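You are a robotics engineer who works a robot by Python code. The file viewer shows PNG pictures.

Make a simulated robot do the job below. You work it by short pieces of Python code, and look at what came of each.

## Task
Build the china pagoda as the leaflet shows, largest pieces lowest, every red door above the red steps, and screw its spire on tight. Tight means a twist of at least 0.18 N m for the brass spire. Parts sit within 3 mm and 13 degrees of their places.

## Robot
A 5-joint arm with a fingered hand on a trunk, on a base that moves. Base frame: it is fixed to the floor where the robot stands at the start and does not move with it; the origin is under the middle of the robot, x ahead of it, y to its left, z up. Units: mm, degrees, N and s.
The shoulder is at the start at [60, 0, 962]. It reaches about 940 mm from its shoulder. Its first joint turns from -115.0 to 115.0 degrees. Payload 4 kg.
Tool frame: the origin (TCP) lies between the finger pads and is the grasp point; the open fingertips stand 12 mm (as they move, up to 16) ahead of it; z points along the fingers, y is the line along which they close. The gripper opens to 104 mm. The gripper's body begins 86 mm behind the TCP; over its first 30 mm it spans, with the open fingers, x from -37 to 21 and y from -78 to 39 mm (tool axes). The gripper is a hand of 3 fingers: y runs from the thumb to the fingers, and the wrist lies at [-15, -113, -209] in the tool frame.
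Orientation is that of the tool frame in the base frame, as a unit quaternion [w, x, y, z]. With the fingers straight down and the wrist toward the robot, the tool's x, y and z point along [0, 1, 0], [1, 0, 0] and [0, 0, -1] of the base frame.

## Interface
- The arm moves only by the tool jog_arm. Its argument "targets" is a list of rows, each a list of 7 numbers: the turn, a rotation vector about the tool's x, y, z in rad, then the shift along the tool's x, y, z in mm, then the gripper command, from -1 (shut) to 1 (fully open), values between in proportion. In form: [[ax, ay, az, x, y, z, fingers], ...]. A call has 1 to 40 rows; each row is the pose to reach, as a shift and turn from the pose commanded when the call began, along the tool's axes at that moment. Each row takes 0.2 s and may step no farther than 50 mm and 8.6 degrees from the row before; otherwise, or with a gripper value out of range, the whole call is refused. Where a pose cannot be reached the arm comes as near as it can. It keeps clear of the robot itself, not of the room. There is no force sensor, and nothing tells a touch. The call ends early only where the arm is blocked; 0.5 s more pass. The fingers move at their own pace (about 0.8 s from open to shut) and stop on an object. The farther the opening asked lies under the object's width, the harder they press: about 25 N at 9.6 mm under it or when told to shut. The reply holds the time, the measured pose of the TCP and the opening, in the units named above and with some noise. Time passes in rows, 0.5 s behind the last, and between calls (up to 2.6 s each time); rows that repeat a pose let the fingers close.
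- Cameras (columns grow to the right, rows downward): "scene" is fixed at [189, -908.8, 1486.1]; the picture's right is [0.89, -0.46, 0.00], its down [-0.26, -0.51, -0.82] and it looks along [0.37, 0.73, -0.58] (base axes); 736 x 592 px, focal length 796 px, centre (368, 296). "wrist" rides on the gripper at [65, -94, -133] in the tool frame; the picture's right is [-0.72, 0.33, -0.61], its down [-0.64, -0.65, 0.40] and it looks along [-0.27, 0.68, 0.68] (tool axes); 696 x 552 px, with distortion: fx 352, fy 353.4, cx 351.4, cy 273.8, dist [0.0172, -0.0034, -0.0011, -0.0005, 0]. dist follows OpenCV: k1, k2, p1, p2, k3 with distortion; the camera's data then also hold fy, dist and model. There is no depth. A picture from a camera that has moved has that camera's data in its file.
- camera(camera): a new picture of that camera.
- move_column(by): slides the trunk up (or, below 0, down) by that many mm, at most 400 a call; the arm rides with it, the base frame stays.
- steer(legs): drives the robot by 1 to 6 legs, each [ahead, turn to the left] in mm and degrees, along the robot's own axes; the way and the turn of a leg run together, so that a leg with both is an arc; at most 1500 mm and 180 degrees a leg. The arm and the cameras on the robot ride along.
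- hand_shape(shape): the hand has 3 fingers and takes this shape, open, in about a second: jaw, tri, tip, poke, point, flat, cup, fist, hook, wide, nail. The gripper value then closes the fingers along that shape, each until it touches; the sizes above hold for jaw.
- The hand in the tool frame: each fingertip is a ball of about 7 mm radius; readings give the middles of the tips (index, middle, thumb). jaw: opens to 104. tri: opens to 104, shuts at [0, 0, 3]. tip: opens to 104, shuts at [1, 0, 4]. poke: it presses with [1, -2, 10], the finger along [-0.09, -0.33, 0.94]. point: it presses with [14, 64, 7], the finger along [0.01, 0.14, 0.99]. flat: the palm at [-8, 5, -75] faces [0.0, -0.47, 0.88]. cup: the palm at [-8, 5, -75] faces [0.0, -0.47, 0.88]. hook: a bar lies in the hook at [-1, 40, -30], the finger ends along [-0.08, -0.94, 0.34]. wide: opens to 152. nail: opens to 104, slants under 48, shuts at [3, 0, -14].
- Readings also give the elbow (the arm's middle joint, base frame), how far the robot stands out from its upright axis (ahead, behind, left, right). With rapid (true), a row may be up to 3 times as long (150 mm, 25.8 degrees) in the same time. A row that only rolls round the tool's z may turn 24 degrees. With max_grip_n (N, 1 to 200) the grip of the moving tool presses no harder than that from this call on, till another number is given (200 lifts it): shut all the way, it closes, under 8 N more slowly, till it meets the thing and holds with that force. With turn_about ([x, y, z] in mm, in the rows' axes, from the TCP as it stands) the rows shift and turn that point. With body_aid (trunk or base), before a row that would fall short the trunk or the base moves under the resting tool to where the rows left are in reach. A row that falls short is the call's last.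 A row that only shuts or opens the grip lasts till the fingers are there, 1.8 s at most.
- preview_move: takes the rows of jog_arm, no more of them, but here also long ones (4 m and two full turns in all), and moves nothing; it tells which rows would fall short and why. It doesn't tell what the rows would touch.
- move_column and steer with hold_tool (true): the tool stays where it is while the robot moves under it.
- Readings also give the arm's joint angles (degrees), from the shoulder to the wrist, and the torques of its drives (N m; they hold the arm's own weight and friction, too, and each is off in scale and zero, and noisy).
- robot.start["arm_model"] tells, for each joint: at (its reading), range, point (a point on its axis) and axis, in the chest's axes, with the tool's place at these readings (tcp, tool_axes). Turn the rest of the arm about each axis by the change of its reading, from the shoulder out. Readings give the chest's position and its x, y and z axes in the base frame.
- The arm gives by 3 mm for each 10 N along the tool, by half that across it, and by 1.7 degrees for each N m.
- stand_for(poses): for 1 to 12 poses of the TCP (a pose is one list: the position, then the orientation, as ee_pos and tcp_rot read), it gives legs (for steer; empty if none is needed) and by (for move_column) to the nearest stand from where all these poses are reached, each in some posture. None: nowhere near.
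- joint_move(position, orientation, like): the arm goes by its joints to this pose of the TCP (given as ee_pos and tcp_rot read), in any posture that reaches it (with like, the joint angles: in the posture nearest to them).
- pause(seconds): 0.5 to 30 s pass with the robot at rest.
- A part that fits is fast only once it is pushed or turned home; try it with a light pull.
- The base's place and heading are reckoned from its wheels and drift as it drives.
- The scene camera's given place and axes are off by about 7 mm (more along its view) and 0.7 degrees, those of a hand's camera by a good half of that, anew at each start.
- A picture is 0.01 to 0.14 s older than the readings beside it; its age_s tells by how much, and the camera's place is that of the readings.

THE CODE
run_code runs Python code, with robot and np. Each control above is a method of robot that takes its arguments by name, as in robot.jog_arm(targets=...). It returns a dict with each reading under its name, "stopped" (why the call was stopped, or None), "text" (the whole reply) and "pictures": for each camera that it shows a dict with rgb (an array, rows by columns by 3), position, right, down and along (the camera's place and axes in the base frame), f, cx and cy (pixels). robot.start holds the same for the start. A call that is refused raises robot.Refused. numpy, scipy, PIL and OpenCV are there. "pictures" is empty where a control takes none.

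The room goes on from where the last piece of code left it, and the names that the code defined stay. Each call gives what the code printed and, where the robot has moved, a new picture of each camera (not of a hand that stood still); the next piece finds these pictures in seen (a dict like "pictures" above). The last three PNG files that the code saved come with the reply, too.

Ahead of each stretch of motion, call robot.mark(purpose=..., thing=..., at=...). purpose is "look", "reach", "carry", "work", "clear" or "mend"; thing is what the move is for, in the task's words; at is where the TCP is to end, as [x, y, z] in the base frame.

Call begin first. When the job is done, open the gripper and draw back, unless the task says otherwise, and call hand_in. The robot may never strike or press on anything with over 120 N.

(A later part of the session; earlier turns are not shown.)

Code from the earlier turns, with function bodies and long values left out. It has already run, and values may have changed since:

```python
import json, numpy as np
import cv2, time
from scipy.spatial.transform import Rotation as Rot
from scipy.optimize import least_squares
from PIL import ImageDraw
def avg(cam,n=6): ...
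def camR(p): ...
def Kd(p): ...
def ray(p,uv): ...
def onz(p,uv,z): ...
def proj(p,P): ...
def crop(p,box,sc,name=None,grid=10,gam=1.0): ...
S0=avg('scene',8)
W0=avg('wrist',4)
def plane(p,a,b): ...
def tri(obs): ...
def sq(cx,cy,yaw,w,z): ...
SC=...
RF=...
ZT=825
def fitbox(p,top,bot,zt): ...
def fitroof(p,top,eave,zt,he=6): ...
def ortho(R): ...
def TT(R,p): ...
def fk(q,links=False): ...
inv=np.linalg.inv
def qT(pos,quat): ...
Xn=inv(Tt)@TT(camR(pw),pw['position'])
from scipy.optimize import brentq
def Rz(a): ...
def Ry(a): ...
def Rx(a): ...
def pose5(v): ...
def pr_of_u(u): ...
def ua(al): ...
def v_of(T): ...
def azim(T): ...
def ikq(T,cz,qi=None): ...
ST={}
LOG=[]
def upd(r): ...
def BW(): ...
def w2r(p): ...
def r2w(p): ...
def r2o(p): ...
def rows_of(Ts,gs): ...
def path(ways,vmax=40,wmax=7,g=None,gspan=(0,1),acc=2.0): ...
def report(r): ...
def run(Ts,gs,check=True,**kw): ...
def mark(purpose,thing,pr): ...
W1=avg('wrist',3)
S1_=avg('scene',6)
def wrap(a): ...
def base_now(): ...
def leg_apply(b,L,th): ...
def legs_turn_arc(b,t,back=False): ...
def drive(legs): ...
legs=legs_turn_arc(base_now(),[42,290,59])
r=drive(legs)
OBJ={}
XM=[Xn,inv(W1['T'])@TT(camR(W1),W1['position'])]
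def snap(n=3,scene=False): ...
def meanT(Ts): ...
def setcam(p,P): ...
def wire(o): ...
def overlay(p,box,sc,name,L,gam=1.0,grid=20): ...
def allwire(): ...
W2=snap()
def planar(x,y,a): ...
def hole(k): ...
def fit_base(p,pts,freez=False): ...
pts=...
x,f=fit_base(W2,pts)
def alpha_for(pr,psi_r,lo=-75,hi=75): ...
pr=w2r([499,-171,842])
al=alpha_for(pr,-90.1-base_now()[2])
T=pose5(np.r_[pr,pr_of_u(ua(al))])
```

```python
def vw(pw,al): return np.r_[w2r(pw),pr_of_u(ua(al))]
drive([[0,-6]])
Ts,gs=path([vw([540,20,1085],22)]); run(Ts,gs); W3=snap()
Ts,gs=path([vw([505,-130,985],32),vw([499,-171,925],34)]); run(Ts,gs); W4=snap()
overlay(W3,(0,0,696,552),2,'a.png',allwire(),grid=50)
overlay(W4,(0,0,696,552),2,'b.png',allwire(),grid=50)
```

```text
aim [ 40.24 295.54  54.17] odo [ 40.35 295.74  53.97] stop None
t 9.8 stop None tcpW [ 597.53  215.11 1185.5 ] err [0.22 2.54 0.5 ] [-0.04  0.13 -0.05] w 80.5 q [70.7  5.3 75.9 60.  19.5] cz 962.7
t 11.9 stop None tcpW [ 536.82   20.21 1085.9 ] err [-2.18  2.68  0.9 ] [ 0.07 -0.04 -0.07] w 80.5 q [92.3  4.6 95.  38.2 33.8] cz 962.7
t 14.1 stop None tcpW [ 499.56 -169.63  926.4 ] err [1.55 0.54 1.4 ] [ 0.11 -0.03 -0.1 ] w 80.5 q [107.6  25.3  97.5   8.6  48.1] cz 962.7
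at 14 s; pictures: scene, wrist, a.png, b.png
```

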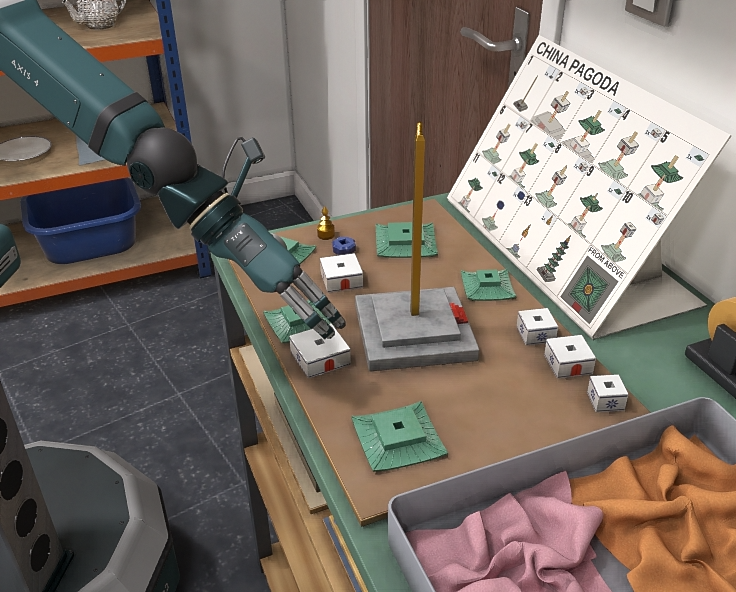

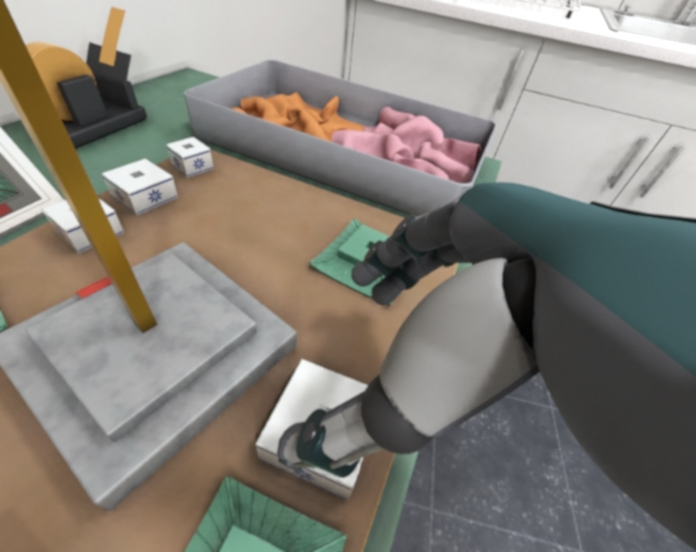

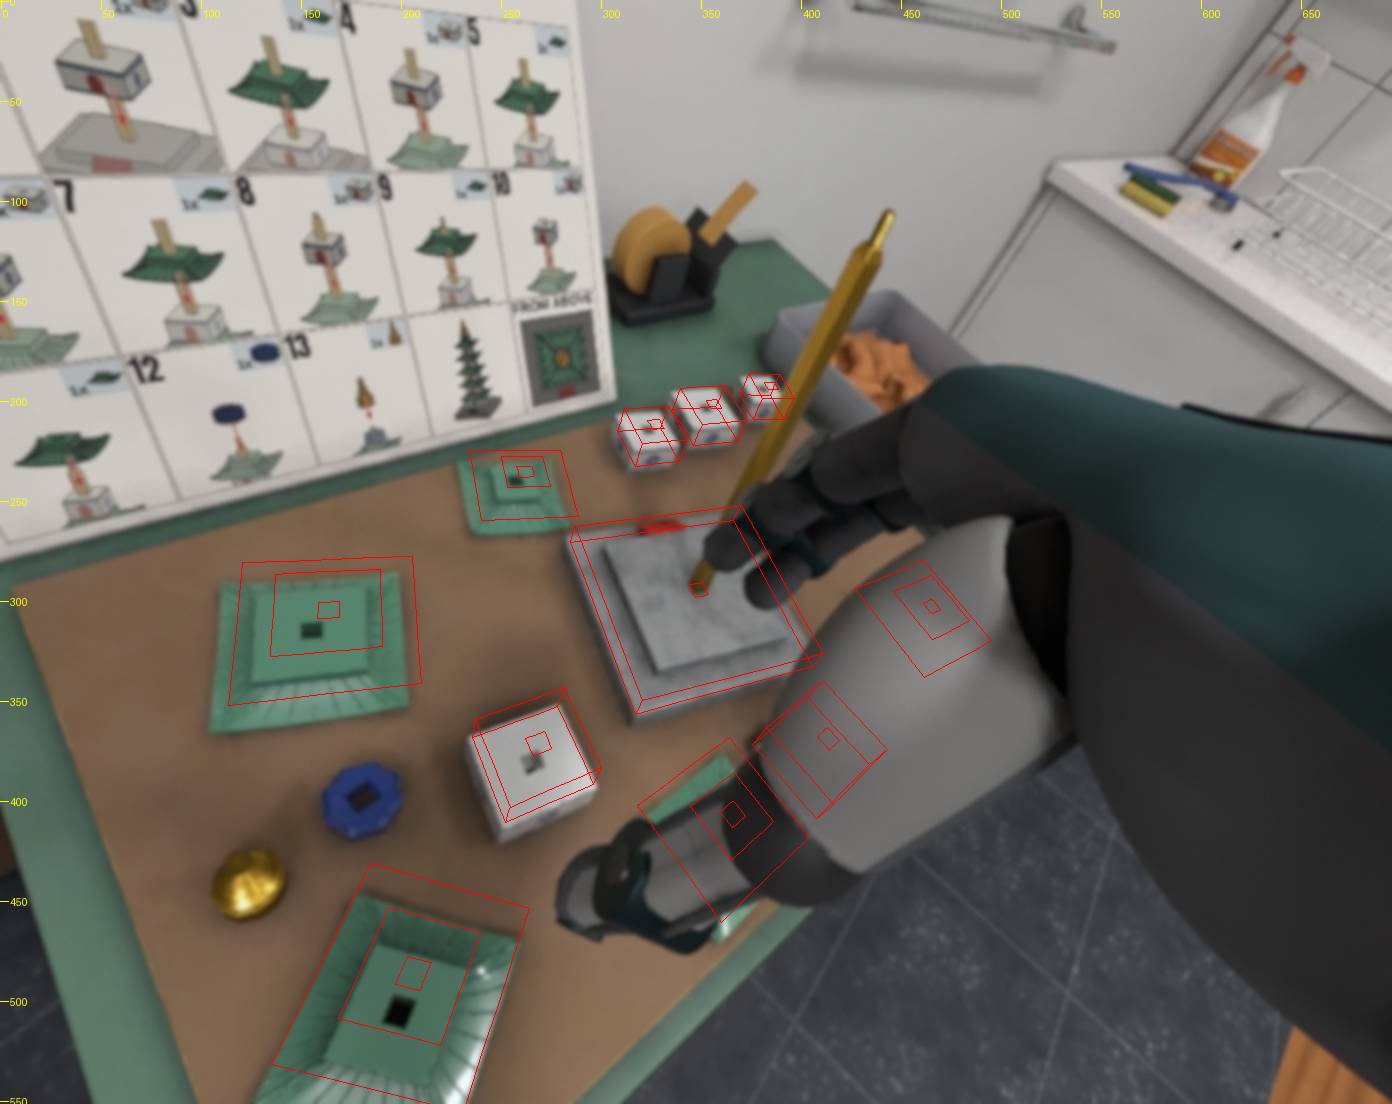

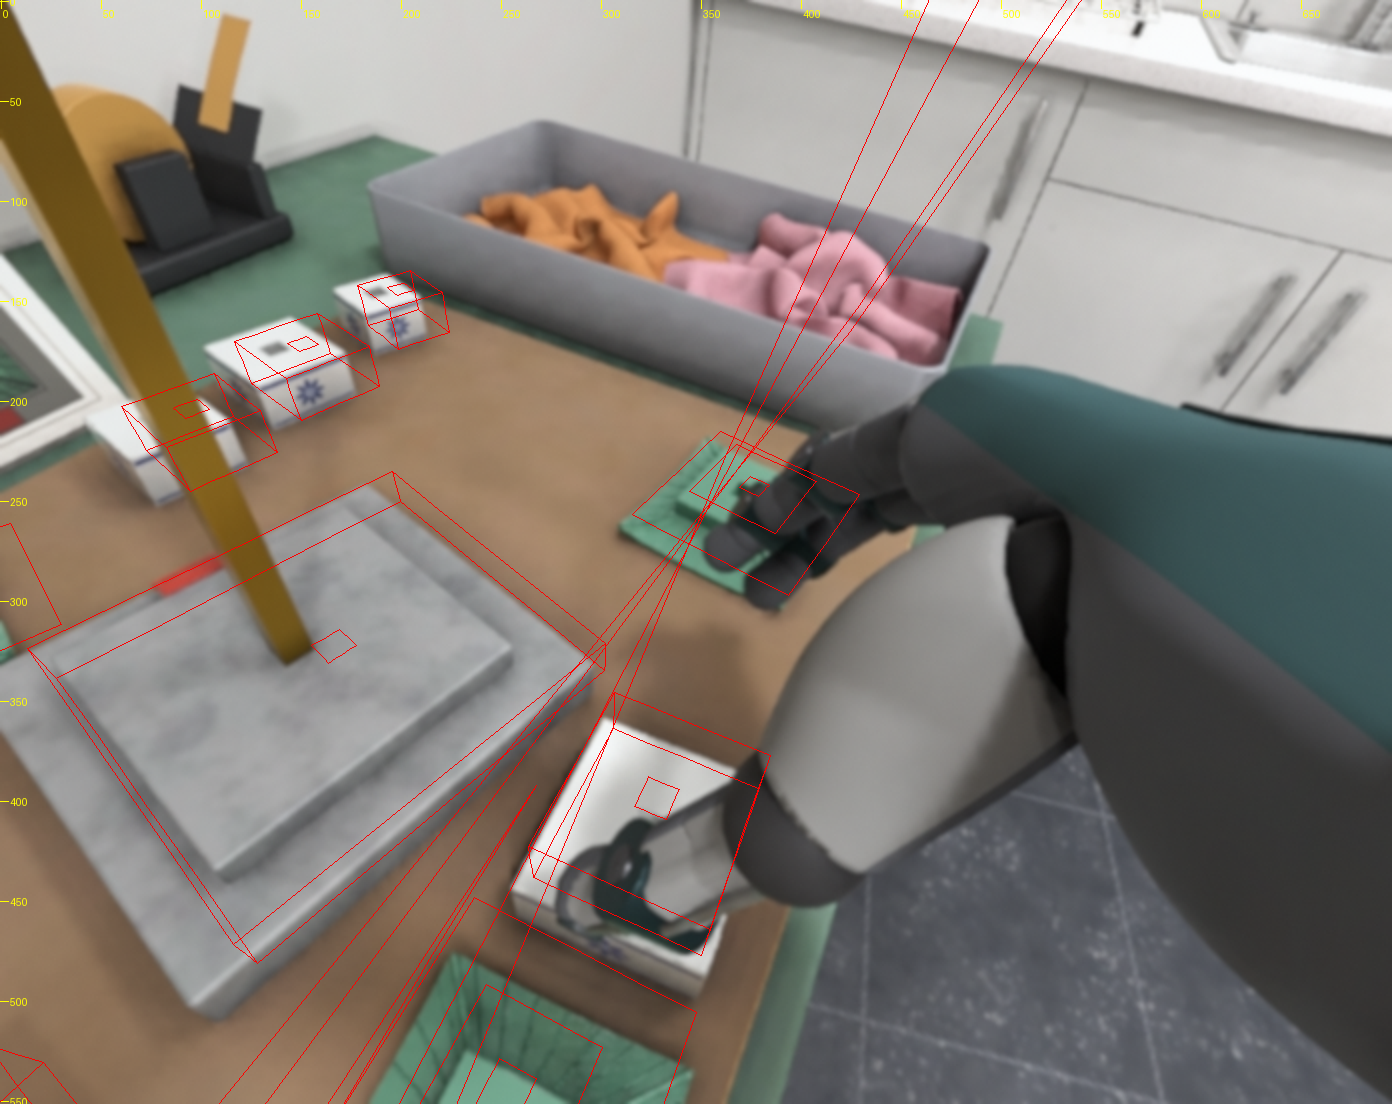

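```python
crop(W4,(30,125,230,265),6,'a.png',grid=10)
crop(W3,(90,270,320,552),4.5,'b.png',grid=10)
crop(W3,(220,90,460,370),4.5,'c.png',grid=10)
```

```text
at 14 s; pictures: a.png, b.png, c.png
```

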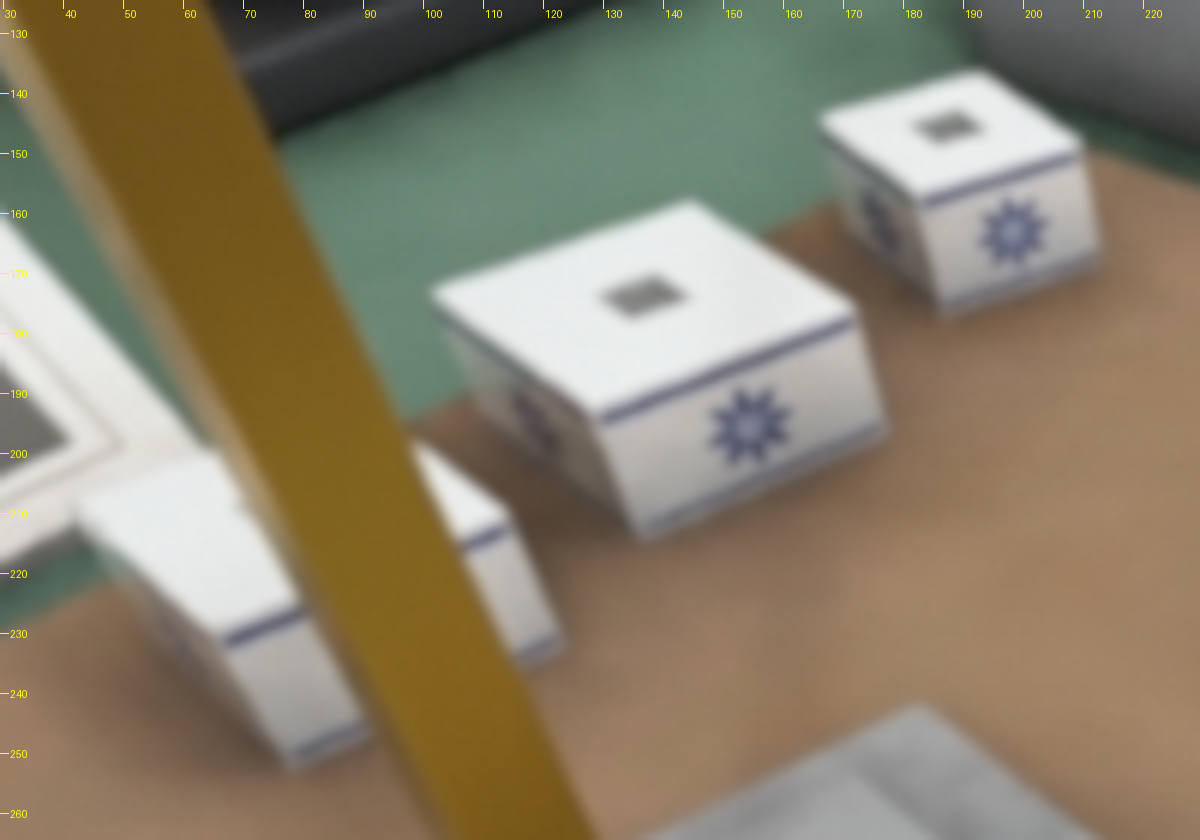

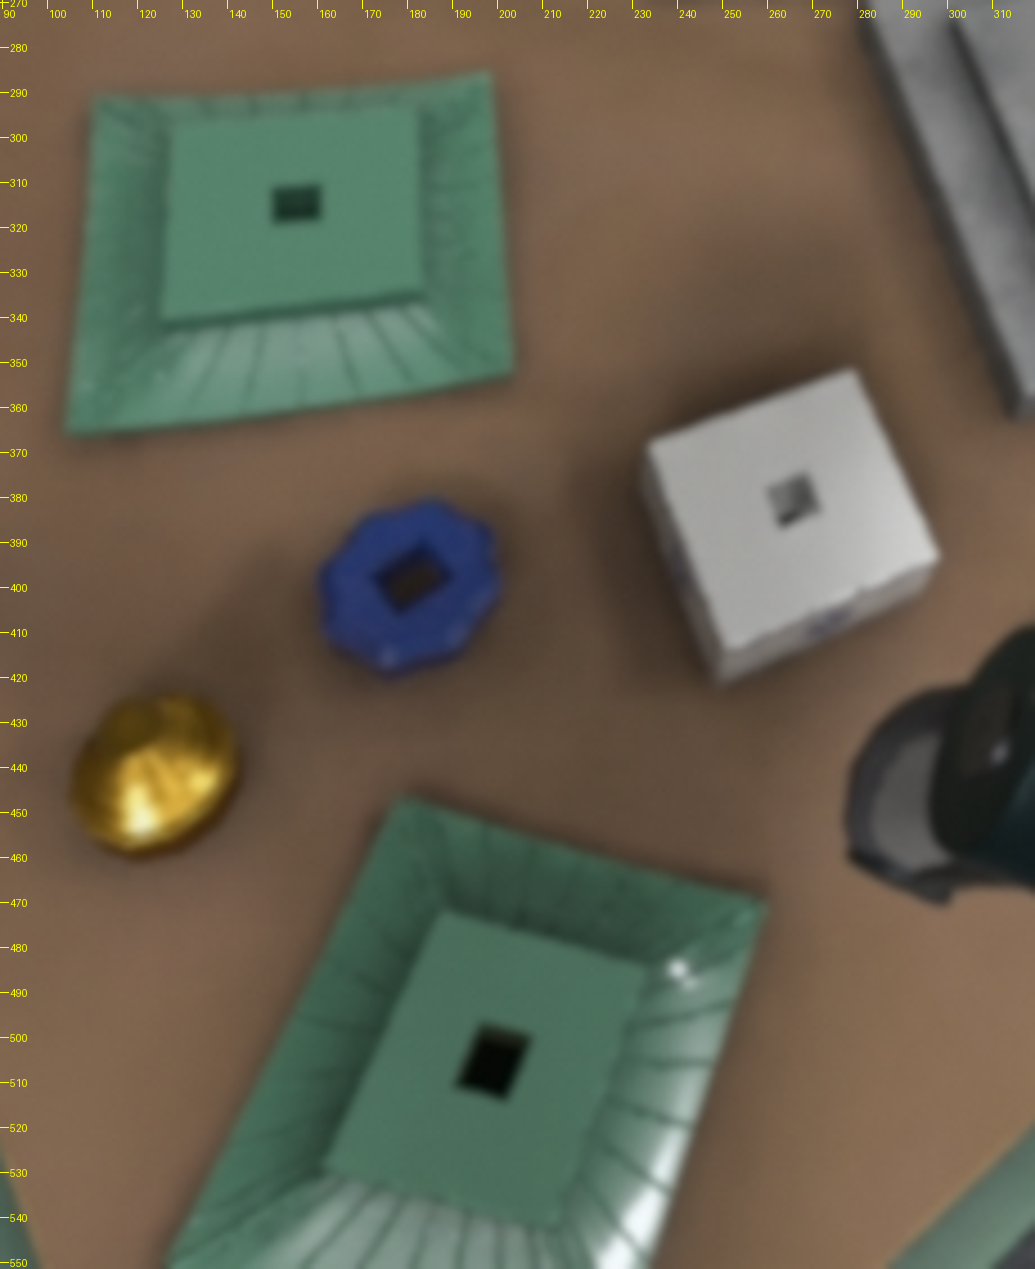

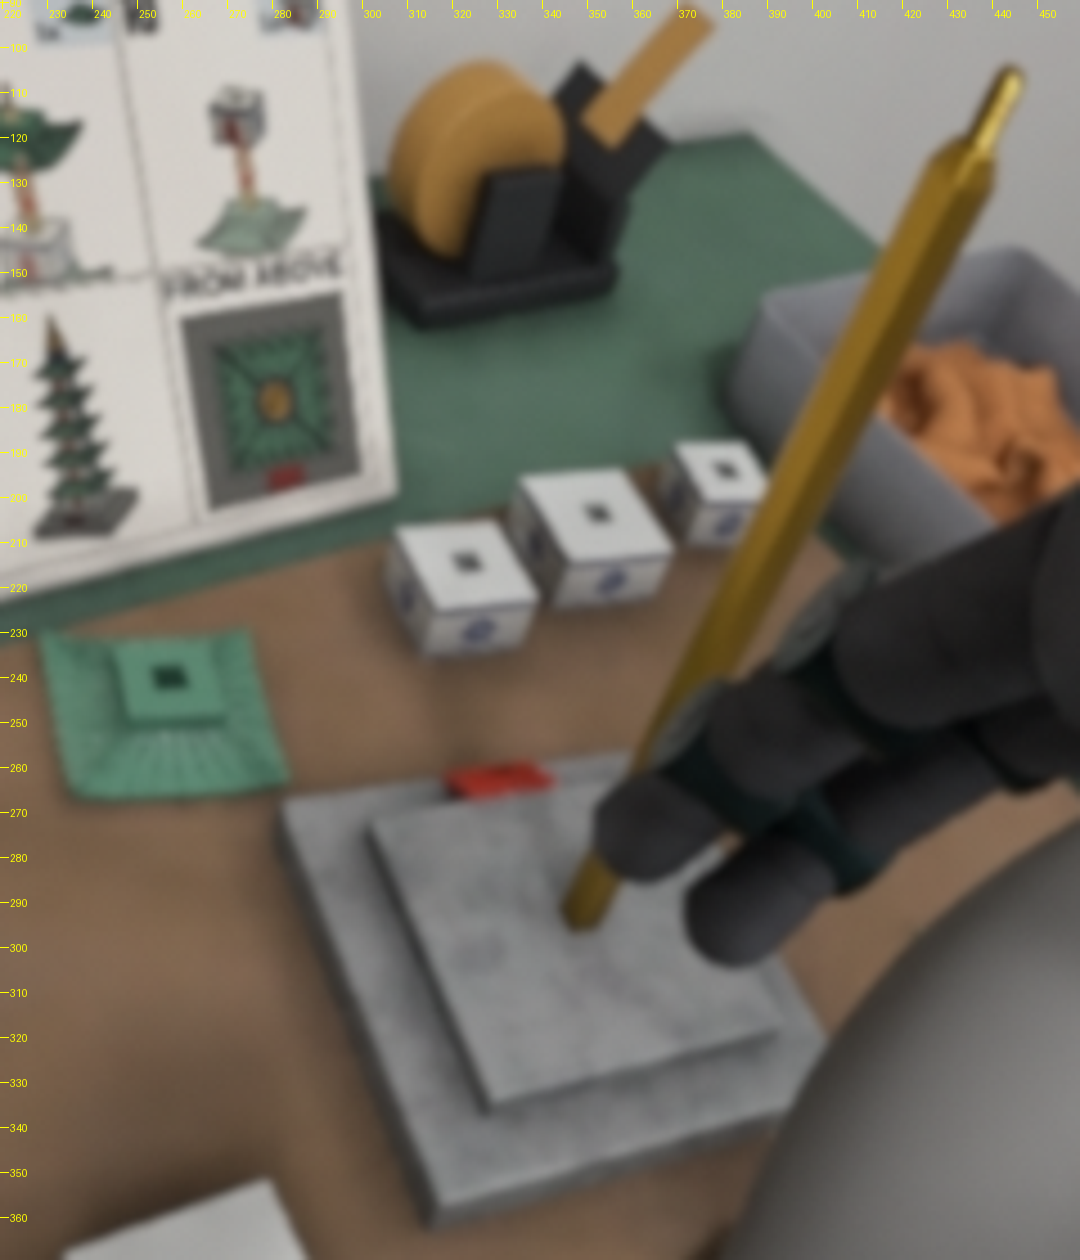

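```python
from scipy.ndimage import map_coordinates, gaussian_filter
def se3(x): return TT(Rot.from_rotvec(np.radians(x[3:6])).as_matrix(),x[:3])
X0=meanT(XM); print(len(XM)); print(np.array2string(X0,precision=4)); print(np.std([x[:3,3] for x in XM],0))
PS0=TT(camR(S0),S0['position'])
PAR=dict(sc=np.zeros(6),he=np.zeros(6),zt=np.array([825.]),hs=np.array([26.]),ws=np.array([60.,54,48,42,36]),
  hr=np.array([19.,3.,3.]), wr=np.array([54.,48,42,36,30]), we=np.array([94.,88,82,76,70]), hw=np.array([11.]),
  bd=np.array([142.,19,103,29]), rod=np.array([9.,272.,292.]), ring=np.array([642.,54,-45]), rg=np.array([14.]))
for k,o in OBJ.items(): PAR[k]=np.array([o['x'],o['y'],o['yaw']])
def SQ(w,z): return np.array([[-w/2,w/2,z],[w/2,w/2,z],[w/2,-w/2,z],[-w/2,-w/2,z]])
NS=np.array([[0,1,0],[1,0,0],[0,-1,0],[-1,0,0.]]); UP=np.array([0,0,1.])
def box_edges(w,z0,z1,bottom=True,top=True,tag=''):
    T,B=SQ(w,z1),SQ(w,z0); E=[]
    for i in range(4):
        j=(i+1)%4
        if top: E.append((T[i],T[j],UP,NS[i],tag+'t'))
        if bottom: E.append((B[i],B[j],NS[i],NS[i],tag+'b'))
        E.append((B[j],T[j],NS[i],NS[j],tag+'v'))
    return E
def hole_edges(w,z):
    T=SQ(w,z); return [(T[i],T[(i+1)%4],UP,UP,'h') for i in range(4)]
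def edges(k,P):
    if k=='base':
        b=P['bd']; return box_edges(b[0],0,b[1],bottom=False)+box_edges(b[2],b[1],b[3],bottom=False)+box_edges(P['rod'][0],b[3]+5,P['rod'][1]-3,False,False,'r')
    if k=='ring': return hole_edges(P['hw'][0],P['rg'][0])
    i=int(k[1])-1
    if k[0]=='S': return box_edges(P['ws'][i],0,P['hs'][0],bottom=True)+hole_edges(P['hw'][0],P['hs'][0])
    h,e0,e1=P['hr']; E=hole_edges(P['hw'][0],h); T=SQ(P['wr'][i],h); V=SQ(P['we'][i],0)
    for a in range(4):
        E.append((T[a],T[(a+1)%4],UP,NS[a],'t')); ts=np.linspace(0,1,5)
        pts=[V[a]+(V[(a+1)%4]-V[a])*t+UP*(e0+e1*(2*t-1)**2) for t in ts]
        E+=[(pts[m],pts[m+1],UP*.85+NS[a]*.5,UP*.85+NS[a]*.5,'e') for m in range(4)]
    return E
def boxes(k,P):
    if k=='base': b=P['bd']; return [(b[0],0,b[1]),(b[2],b[1],b[3]),(P['rod'][0]+1,b[3],P['rod'][2])]
    if k=='ring': return [(26,0,P['rg'][0])]
    i=int(k[1])-1
    if k[0]=='S': return [(P['ws'][i],0,P['hs'][0])]
    return [(P['wr'][i],0,P['hr'][0]),(P['wr'][i]+14,0,7),(P['we'][i]-4,0,2)]
NAMES=['base','S1','S2','S3','S4','S5','R1','R2','R3','R4','R5','ring']
def opose(k,P): x=P[k]; return TT(Rz(x[2]),[x[0],x[1],P['zt'][0]])
def occluded(C,X,occ):
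    out=np.zeros(len(X),bool)
    for T,bx in occ:
        Ti=inv(T); c=Ti[:3,:3]@C+Ti[:3,3]; d=X@Ti[:3,:3].T+Ti[:3,3]-c; Ld=np.linalg.norm(d,axis=1)
        for w,z0,z1 in bx:
            with np.errstate(all='ignore'):
                t1=(np.array([-w/2+.3,-w/2+.3,z0+.3])-c)/d; t2=(np.array([w/2-.3,w/2-.3,z1-.3])-c)/d
            tn=np.minimum(t1,t2).max(1); tf=np.maximum(t1,t2).min(1)
            out|=(tn<tf)&(tn>0)&((1-tn)*Ld>1.5)
    return out
HANDPOLY=np.array([(696,210),(590,195),(500,175),(455,190),(405,208),(345,255),(340,300),(375,318),(372,370),(315,398),(270,415),(268,485),(350,490),(400,455),(440,445),(535,385),(590,470),(660,552),(696,552)],np.int32)
def handmask():
    m=np.zeros((552,696),np.uint8); cv2.fillPoly(m,[HANDPOLY],1); return m>0
def measure(p,Pc,T,E,occ,rng=3.,mask=None,step=3.,thr=5.,tags=None):
    # sub-pixel edge points near the model's edges: (edge index, t, uv, normal)
    if 'sm' not in p: p['sm']=gaussian_filter(p['rgb'].astype(np.float32),(0.6,0.6,0))
    cam=setcam(p,Pc); C=Pc[:3,3]; out=[]; H,Wd=p['rgb'].shape[:2]
    for ie,(a,b,n1,n2,tag) in enumerate(E):
        if tags and tag not in tags: continue
        A=T[:3,:3]@a+T[:3,3]; B=T[:3,:3]@b+T[:3,3]; v=C-(A+B)/2; v/=np.linalg.norm(v)
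        d1,d2=v@T[:3,:3]@n1,v@T[:3,:3]@n2
        if max(d1,d2)<0.12: continue
        if tag in('v','rv') and min(d1,d2)>-0.02 : continue
        if tag=='t' and 0<d2<0.15: continue
        n=int(min(200,max(2,np.linalg.norm(B-A)*p['f']/np.linalg.norm(C-(A+B)/2)/step)))
        ts=np.linspace(.25,.75,n) if tag=='h' else np.linspace(.1,.9,n); X=A+np.outer(ts,B-A); cc=(X-C)@Pc[:3,:3]
        ok=(cc[:,2]>20)&(np.hypot(cc[:,0],cc[:,1])<1.35*cc[:,2])&~occluded(C,X,occ)
        if not ok.any(): continue
        X=X[ok]; ts=ts[ok]; uv=proj(cam,X); dd=proj(cam,X+(B-A)*1e-3)-uv; dd/=np.linalg.norm(dd,axis=1)[:,None]; nn=np.c_[-dd[:,1],dd[:,0]]
        ss=np.arange(-rng-.5,rng+.51,.25)
        for t,u,m in zip(ts,uv,nn):
            if not(5<u[0]<Wd-5 and 5<u[1]<H-5): continue
            if mask is not None and mask[int(u[1]),int(u[0])]: continue
            pts=u+np.outer(ss,m); I=np.stack([map_coordinates(p['sm'][...,c],[pts[:,1],pts[:,0]],order=1) for c in range(3)],1)
            g=np.linalg.norm(I[4:]-I[:-4],axis=1); sg=ss[2:-2]; i=np.argmax(g*np.exp(-.5*(sg/(1.3*rng))**2))
            while 0<i<len(g)-1 and max(g[i-1],g[i+1])>g[i]: i+=1 if g[i+1]>g[i-1] else -1
            if i in(0,len(g)-1) or g[i]<thr: continue
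            lo,hi=max(0,i-4),min(len(g),i+5); wt=np.clip(g[lo:hi]-.7*g[i],0,None); s_=(wt@sg[lo:hi])/wt.sum()
            out.append((ie,t,*(u+s_*m),*m))
    return np.array(out).reshape(-1,6)
def eres(p,Pc,T,E,M):
    A=np.array([e[0] for e in E])[M[:,0].astype(int)]; B=np.array([e[1] for e in E])[M[:,0].astype(int)]
    X=(A+(B-A)*M[:,1:2])@T[:3,:3].T+T[:3,3]
    return ((proj(setcam(p,Pc),X)-M[:,2:4])*M[:,4:6]).sum(1)
def solve(P,keys,fun,**kw):
    n=np.cumsum([0]+[len(P[k]) for k in keys])
    def un(x):
        Q=dict(P)
        for k,a,b in zip(keys,n,n[1:]): Q[k]=x[a:b]
        return Q
    x0=np.concatenate([P[k] for k in keys]).astype(float)
    r=least_squares(lambda d:fun(un(x0+d)),np.zeros(len(x0)),**kw); r.n=n
    return un(x0+r.x),r
def rob(r,c=0.6): return np.sign(r)*np.sqrt(c*c*np.log1p((r/c)**2))
def toolr(p): return meanT([p['Tr'],p['Pc_r']@inv(X0)])
VIEWS={'W2':(W2,'st1'),'W3':(W3,'st2'),'W4':(W4,'st2')}
PAR['st1']=np.array([40.2,295.5,60.2]); PAR['st2']=base_now()
for k in VIEWS: PAR['n'+k]=np.zeros(6)
def campose(v,P):
    if v=='S': return PS0@se3(P['sc'])
    p,st=VIEWS[v]; return planar(*P[st])@toolr(p)@se3(P['n'+v])@X0@se3(P['he'])
def topc(k,P): return np.array([0,0,P['hs'][0] if k[0]=='S' else P['hr'][0] if k[0]=='R' else P['rg'][0]])
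hc=lambda k:(k,lambda P:topc(k,P))
bc=lambda i,j:('base',lambda P:SQ(P['bd'][2*j],P['bd'][2*j+1])[i])
sc_=lambda k,i:(k,lambda P:SQ(P['ws'][int(k[1])-1],P['hs'][0])[i])
tip=('base',lambda P:np.array([0,0,P['rod'][2]]))
PTS={'W2':[(hc('R3'),(362.3,503.3)),(hc('R4'),(470.5,531.7)),(hc('S1'),(516,531)),(hc('R2'),(579,507.5)),(hc('S2'),(423.3,455.5))],
'W3':[(hc('R1'),(155.5,314.6)),(hc('S2'),(265.7,380.6)),(hc('R3'),(199.1,505.5)),(hc('ring'),(181.3,397.9)),(hc('R5'),(257.3,239.9)),(hc('S4'),(323.3,214.4)),(hc('S3'),(352.4,203.7)),(hc('S5'),(380.8,193.7)),(bc(1,0),(282.4,267.7)),(bc(0,0),(317.3,356.8)),(bc(1,1),(301.7,272.6)),(bc(0,1),(329.1,334.6)),(bc(3,1),(393.5,318.4)),(tip,(444.6,104.4))],
'W4':[(hc('S3'),(137,173.8)),(hc('S5'),(187.5,145.7)),(sc_('S1',2),(301.5,357.5)),(sc_('S1',1),(255,444)),(sc_('S1',0),(351,486.5)),(bc(2,0),(182,241.5)),(bc(3,0),(295.5,333)),(bc(0,0),(102,501)),(bc(0,1),(110.5,433.5)),(bc(3,1),(256,324)),(bc(1,1),(27,328))],
'S':[(sc_(k,i),SC[k]['top'][i]) for k in('S1','S2','S3','S4','S5') for i in range(4)]+[(bc(i,0),SC['base']['top'][i]) for i in range(4)]+[(bc(i,1),u) for i,u in enumerate([(371,295),(443.7,288.5),(460.3,333.3),(382,340.3)])]+[(hc('R1'),(405.5,230.5)),(hc('R2'),(398.3,425)),(hc('R3'),(278.7,244)),(hc('R4'),(297.2,310.4)),(hc('R5'),(488,275)),(hc('ring'),(343,241.3)),(tip,(419,122.5))]}
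def vimg(v): return S0 if v=='S' else VIEWS[v][0]
def ptres(P):
    R=[]
    for v,L in PTS.items():
        X=[(opose(k,P)@np.r_[f(P),1])[:3] for (k,f),u in L]
        R.append((proj(setcam(vimg(v),campose(v,P)),X)-[u for _,u in L]).ravel())
    return np.concatenate(R)
def priors(P):
    R=[P['sc']/[4,4,7,.5,.5,.5],P['he']/[2.5,2.5,2.5,.3,.3,.3]]+[P['n'+v]/[.4,.4,.4,.1,.1,.1] for v in VIEWS]
    return np.concatenate(R)
P0=dict(PAR); keys=['sc','he','zt','bd','rod','rg','hr','hs','st1','st2']+NAMES+['n'+v for v in VIEWS]
PAR,r=solve(PAR,keys,lambda P:np.r_[ptres(P)/.6,priors(P),np.concatenate([(P[k]-P0[k])/5 for k in keys if k in NAMES+['rod','hr','hs','rg']])])
print(np.std(ptres(PAR)),np.abs(ptres(PAR)).max())
for k in keys: print(k,PAR[k])
```

```text
5
[[  -0.7183   -0.6414   -0.2694   64.8471]
 [   0.3264   -0.6527    0.6837  -94.5207]
 [  -0.6144    0.4032    0.6782 -132.727 ]
 [   0.        0.        0.        1.    ]]
[0.69 0.28 0.66]
0.44219063138129583 1.6470246626511766
sc [ 3.38 -6.12 -0.47 -0.17 -0.18  0.55]
he [-2.11 -2.94  2.84 -0.05  0.08 -0.24]
zt [830.48]
bd [141.24  15.35 101.12  27.97]
rod [  9.   272.   298.09]
rg [12.98]
hr [16.87  3.    3.  ]
hs [23.06]
st1 [ 39.38 296.7   59.77]
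st2 [ 36.78 293.65  53.86]
base [ 633.99 -179.35  -19.44]
S1 [ 499.82 -168.88   -1.09]
S2 [602.11 -20.83 -13.12]
S3 [ 774.55 -329.92  -17.46]
S4 [ 776.25 -260.34  -18.37]
S5 [ 770.37 -405.65  -22.83]
R1 [739.68  28.37 -25.97]
R2 [ 519.35 -342.14  -10.27]
R3 [548.27  85.59 -53.67]
R4 [505.21 -85.88  -1.8 ]
R5 [ 782.64 -136.82  -24.61]
ring [641.19  51.92 -45.  ]
nW2 [ 0.    0.   -0.01  0.    0.    0.  ]
nW3 [ 0.23 -0.19  0.03 -0.01  0.16 -0.09]
nW4 [-0.17  0.27  0.03  0.02 -0.2   0.09]
at 14 s; pictures: none, as the robot has not moved
```

```python
def occ_all(P,names=None): return [(opose(k,P),boxes(k,P)) for k in (names or NAMES)]
S0['rgb']=S1_['rgb']
HM=handmask()
def measure_all(P,rng):
    MM={}; occ=occ_all(P)
    for v in ['S']+list(VIEWS):
        for k in NAMES:
            M=measure(vimg(v),campose(v,P),opose(k,P),edges(k,P),occ,rng=rng if v!='S' else min(rng,1.5),mask=None if v=='S' else HM,step=4)
            if len(M): MM[v,k]=M
    return MM
def edgeres(P,MM):
    EE={k:edges(k,P) for k in NAMES}; CP={v:campose(v,P) for v in ['S']+list(VIEWS)}
    return np.concatenate([eres(vimg(v),CP[v],opose(k,P),EE[k],M) for (v,k),M in MM.items()])
keys=['sc','he','zt','bd','rod','rg','hr','hs','ws','wr','we','hw','st1','st2']+NAMES+['n'+v for v in VIEWS]
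t0=time.time()
for rng in(2.5,1.5):
    MM=measure_all(PAR,rng); P0=dict(PAR)
    PAR,r=solve(PAR,keys,lambda P:np.r_[rob(edgeres(P,MM))/.8,ptres(P)/1.0,priors(P),np.concatenate([(P[k]-P0[k])/5 for k in keys if k[0]!='n' and k not in('sc','he')])],max_nfev=8)
    e=edgeres(PAR,MM); print(len(e),np.median(np.abs(e)),time.time()-t0)
for k in keys: print(k,PAR[k])
def show(p,Pc,items,box,sc,name,gam=1.0,grid=20,Ms=()):
    cam=setcam(p,Pc); im=crop(p,box,sc,grid=grid,gam=gam); d=ImageDraw.Draw(im); C=Pc[:3,3]
    for T,E in items:
        for a,b,n1,n2,tag in E:
            A=T[:3,:3]@a+T[:3,3]; B=T[:3,:3]@b+T[:3,3]; v=(C-(A+B)/2)@T[:3,:3]
            if max(v@n1,v@n2)<0: continue
            X=np.linspace(A,B,12); cc=(X-C)@Pc[:3,:3]; X=X[(cc[:,2]>20)&(np.hypot(cc[:,0],cc[:,1])<1.4*cc[:,2])]
            if len(X)>1: d.line([tuple(u) for u in (proj(cam,X)-box[:2]+.5)*sc],fill=(255,0,0))
    for M in Ms:
        for u in (M[:,2:4]-box[:2]+.5)*sc: d.ellipse([u[0]-1,u[1]-1,u[0]+1,u[1]+1],fill=(0,255,255))
    im.save(name)
def items(P,names=None): return [(opose(k,P),edges(k,P)) for k in (names or NAMES)]
show(W4,campose('W4',PAR),items(PAR),(0,120,440,552),3,'a.png')
show(W3,campose('W3',PAR),items(PAR),(80,90,460,552),3,'b.png')
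show(S0,campose('S',PAR),items(PAR),(230,110,640,480),3.4,'c.png')
```

```text
2300 0.1680741315465532 24.847824335098267
2427 0.16456136480035752 43.820671796798706
sc [ 0.89 -7.78 11.49 -0.14 -0.05  0.57]
he [-1.82 -0.82  2.72  0.12  0.17 -0.17]
zt [834.26]
bd [140.59  15.62 100.26  27.86]
rod [  9.58 272.62 294.62]
rg [12.49]
hr [16.43 -0.47  3.7 ]
hs [23.14]
ws [59.03 52.78 46.91 40.75 34.85]
wr [54.17 48.19 41.78 36.06 30.12]
we [92.62 86.68 80.51 75.08 68.12]
hw [10.21]
st1 [ 40.3  291.98  59.78]
st2 [ 39.21 290.82  53.81]
base [ 632.9  -180.05  -19.53]
S1 [ 500.23 -169.46   -1.31]
S2 [601.93 -23.34 -14.16]
S3 [ 771.01 -328.71  -17.88]
S4 [ 772.71 -260.2   -18.87]
S5 [ 766.43 -403.43  -23.17]
R1 [737.52  25.38 -26.56]
R2 [ 519.04 -339.94  -10.92]
R3 [548.88  82.19 -55.9 ]
R4 [505.62 -88.02  -2.22]
R5 [ 779.83 -138.01  -24.87]
ring [640.82  49.04 -45.43]
nW2 [ 0.03  0.01 -0.19 -0.02  0.   -0.01]
nW3 [ 0.05 -0.22  0.2   0.02  0.12 -0.01]
nW4 [-0.05  0.26  0.06 -0.02 -0.15  0.01]
at 14 s; pictures: a.png, b.png, c.png
```

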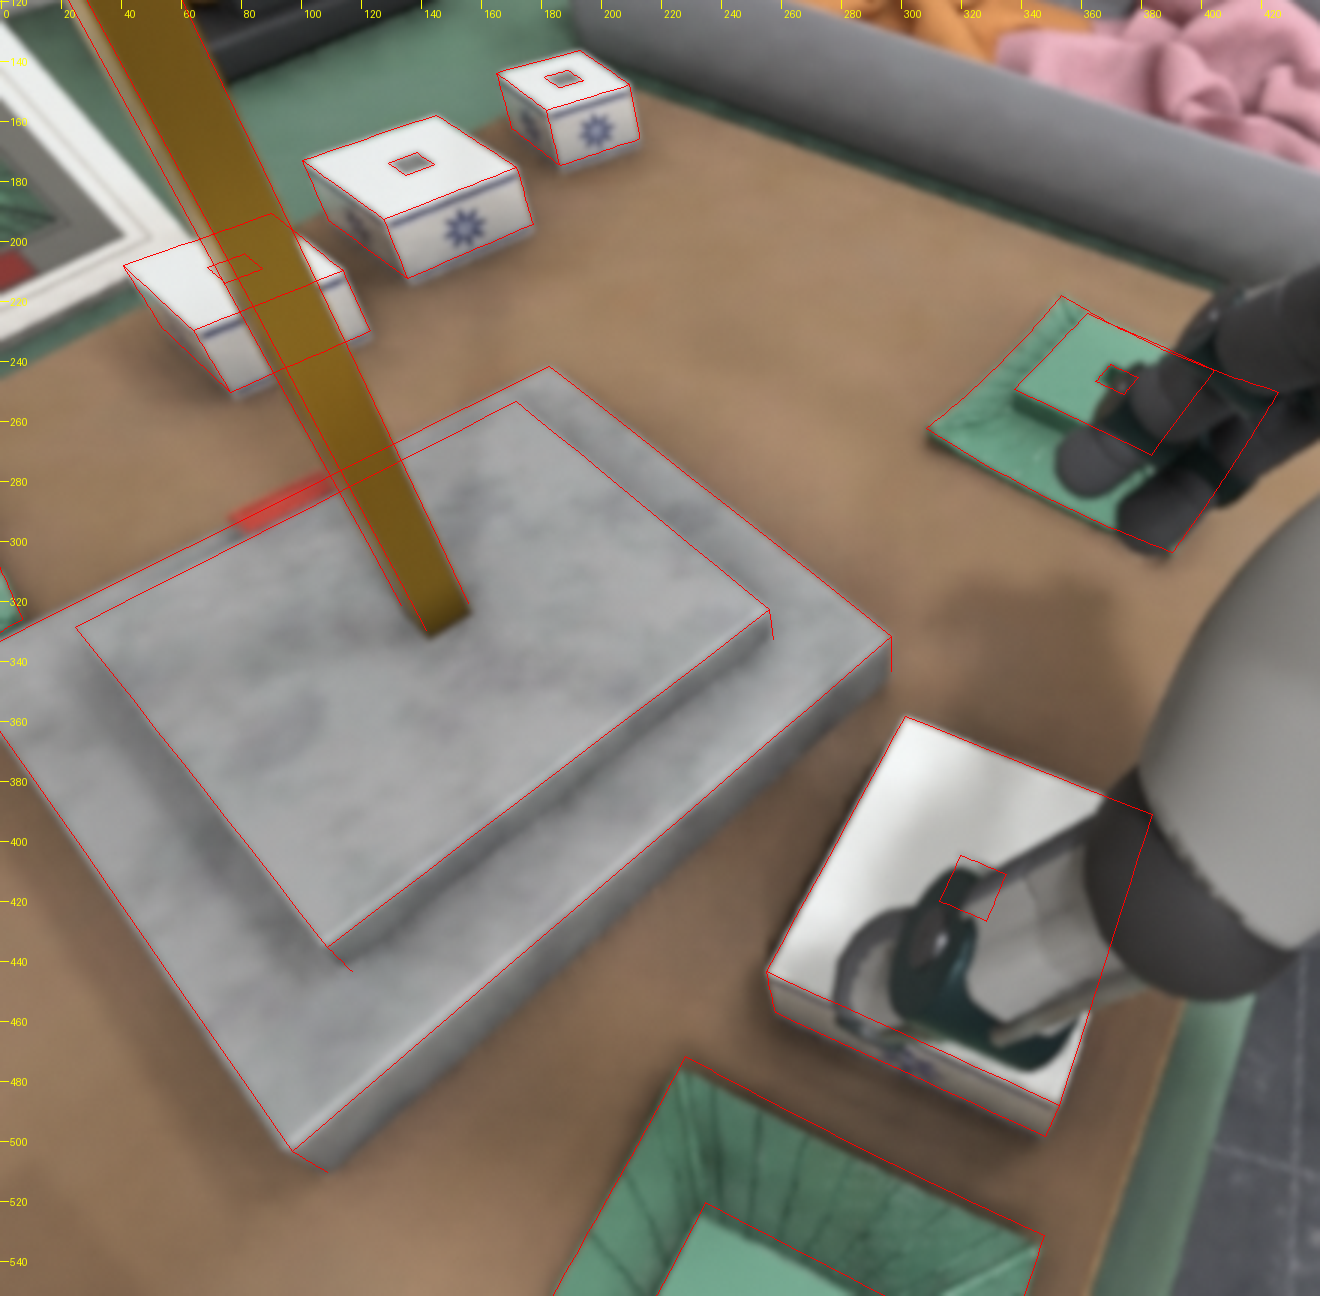

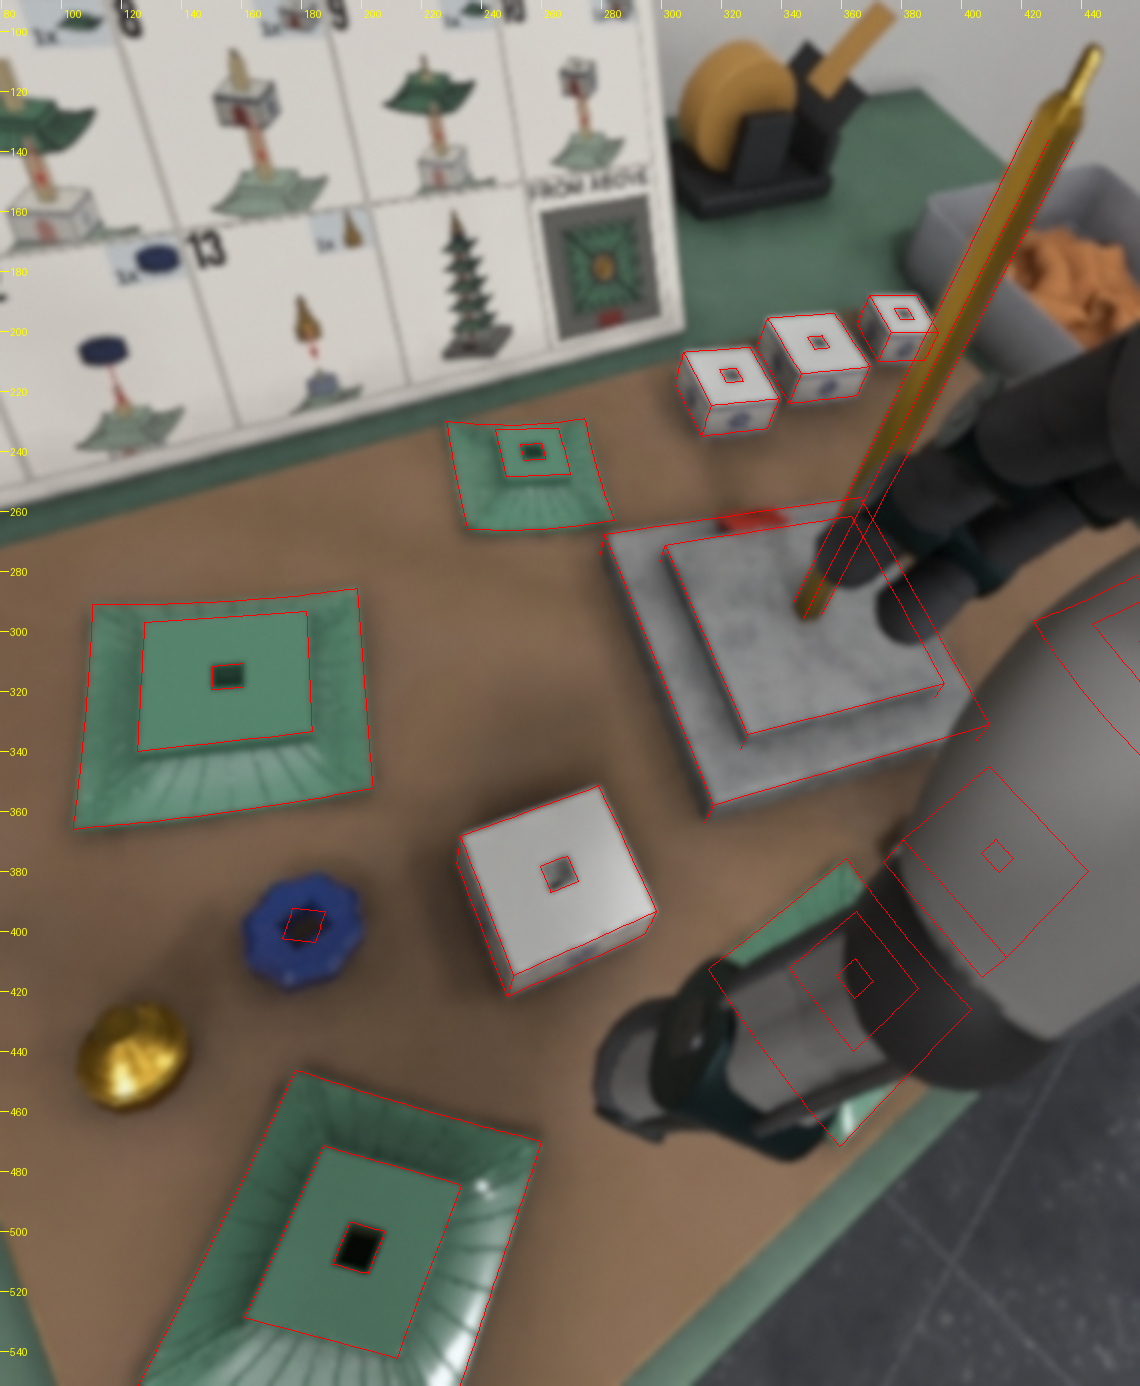

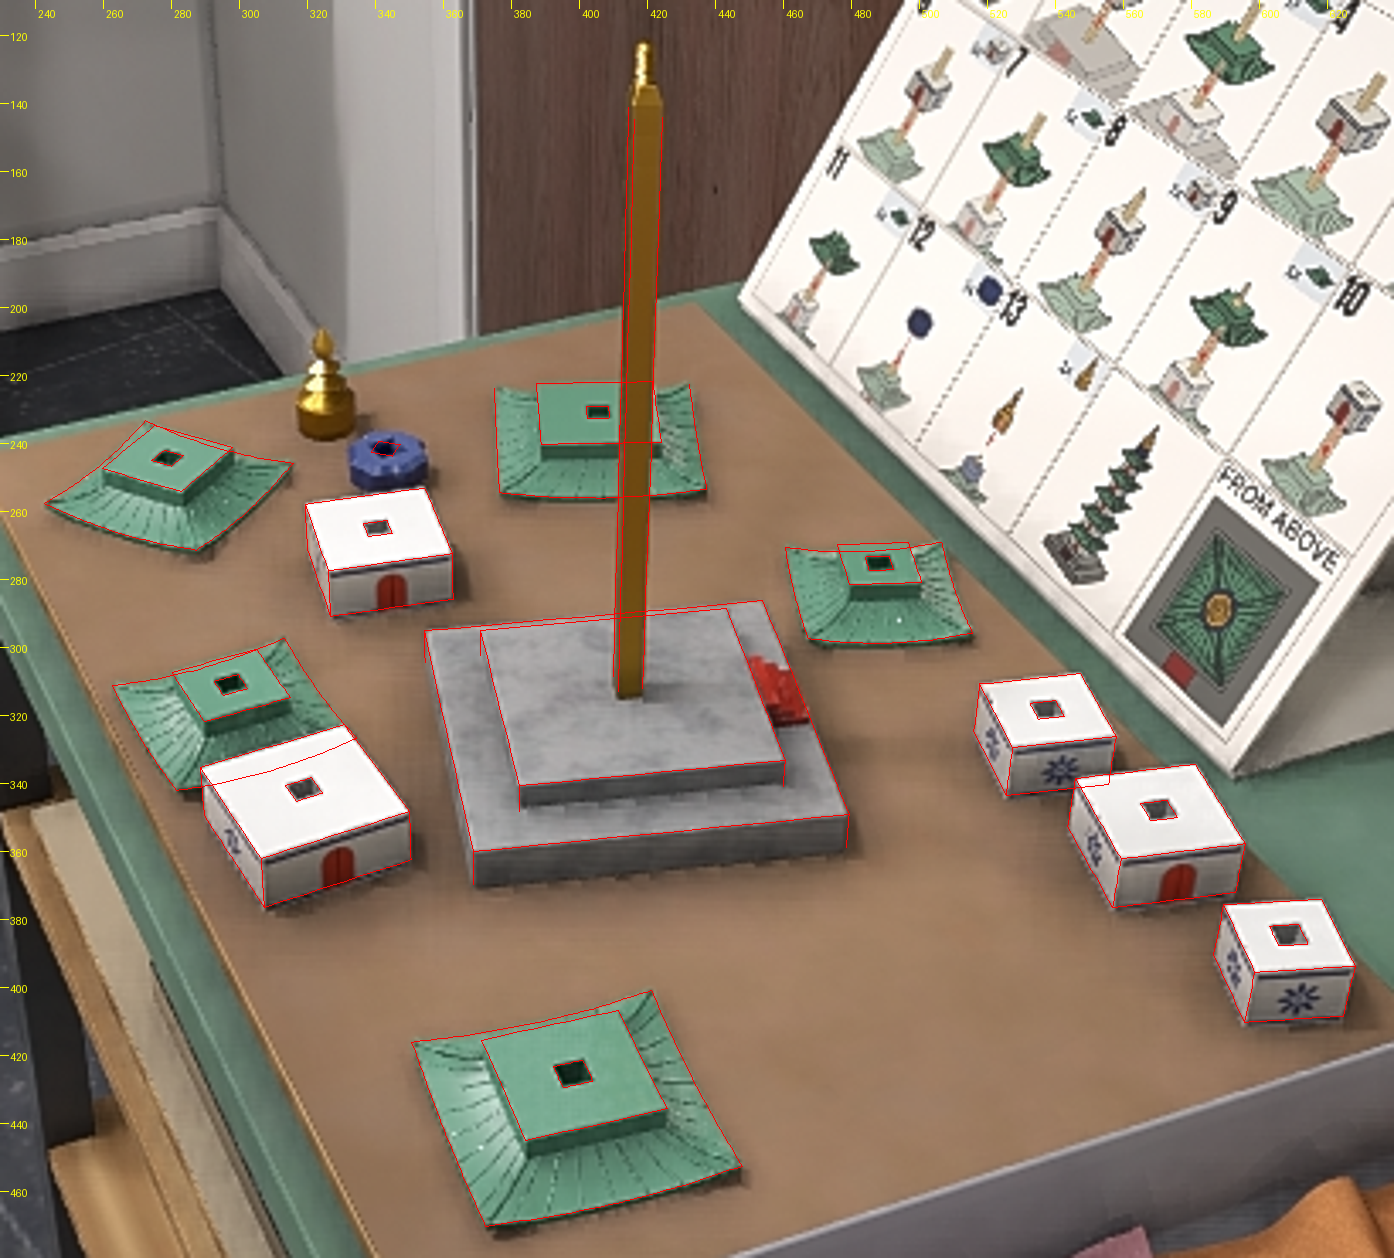

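```python
def Xc(): return X0@se3(PAR['he'])
def showtips(p,tips,box,sc,name,r=7,gam=0.6):
    cam=setcam(p,Xc()); im=crop(p,box,sc,grid=10,gam=gam); d=ImageDraw.Draw(im)
    for t in tips:
        v=t-cam['position']; v/=np.linalg.norm(v); a=np.cross(v,[1,0,0]); a/=np.linalg.norm(a); b=np.cross(v,a)
        th=np.linspace(0,2*np.pi,40); uv=proj(cam,t+r*(np.outer(np.cos(th),a)+np.outer(np.sin(th),b)))
        d.line([tuple(u) for u in (uv-box[:2]+.5)*sc],fill=(255,0,0))
    im.save(name)
tp=np.array([l['fingertips'] for l in LOG[2:]]); print(tp.mean(0),tp.std(0))
showtips(W2,tp.mean(0),(335,235,425,320),10,'a.png')
showtips(W2,tp.mean(0),(260,395,370,490),9,'b.png')
showtips(W0,np.array([[6,59,3],[-11,59,4],[0,-60,2.]]),(335,230,425,315),10,'c.png')
```

```text
[[  5.9  47.3   4.1]
 [-11.5  47.4   3.7]
 [ -0.5 -47.7   3.4]] [[0. 0. 0.]
 [0. 0. 0.]
 [0. 0. 0.]]
at 14 s; pictures: a.png, b.png, c.png
```

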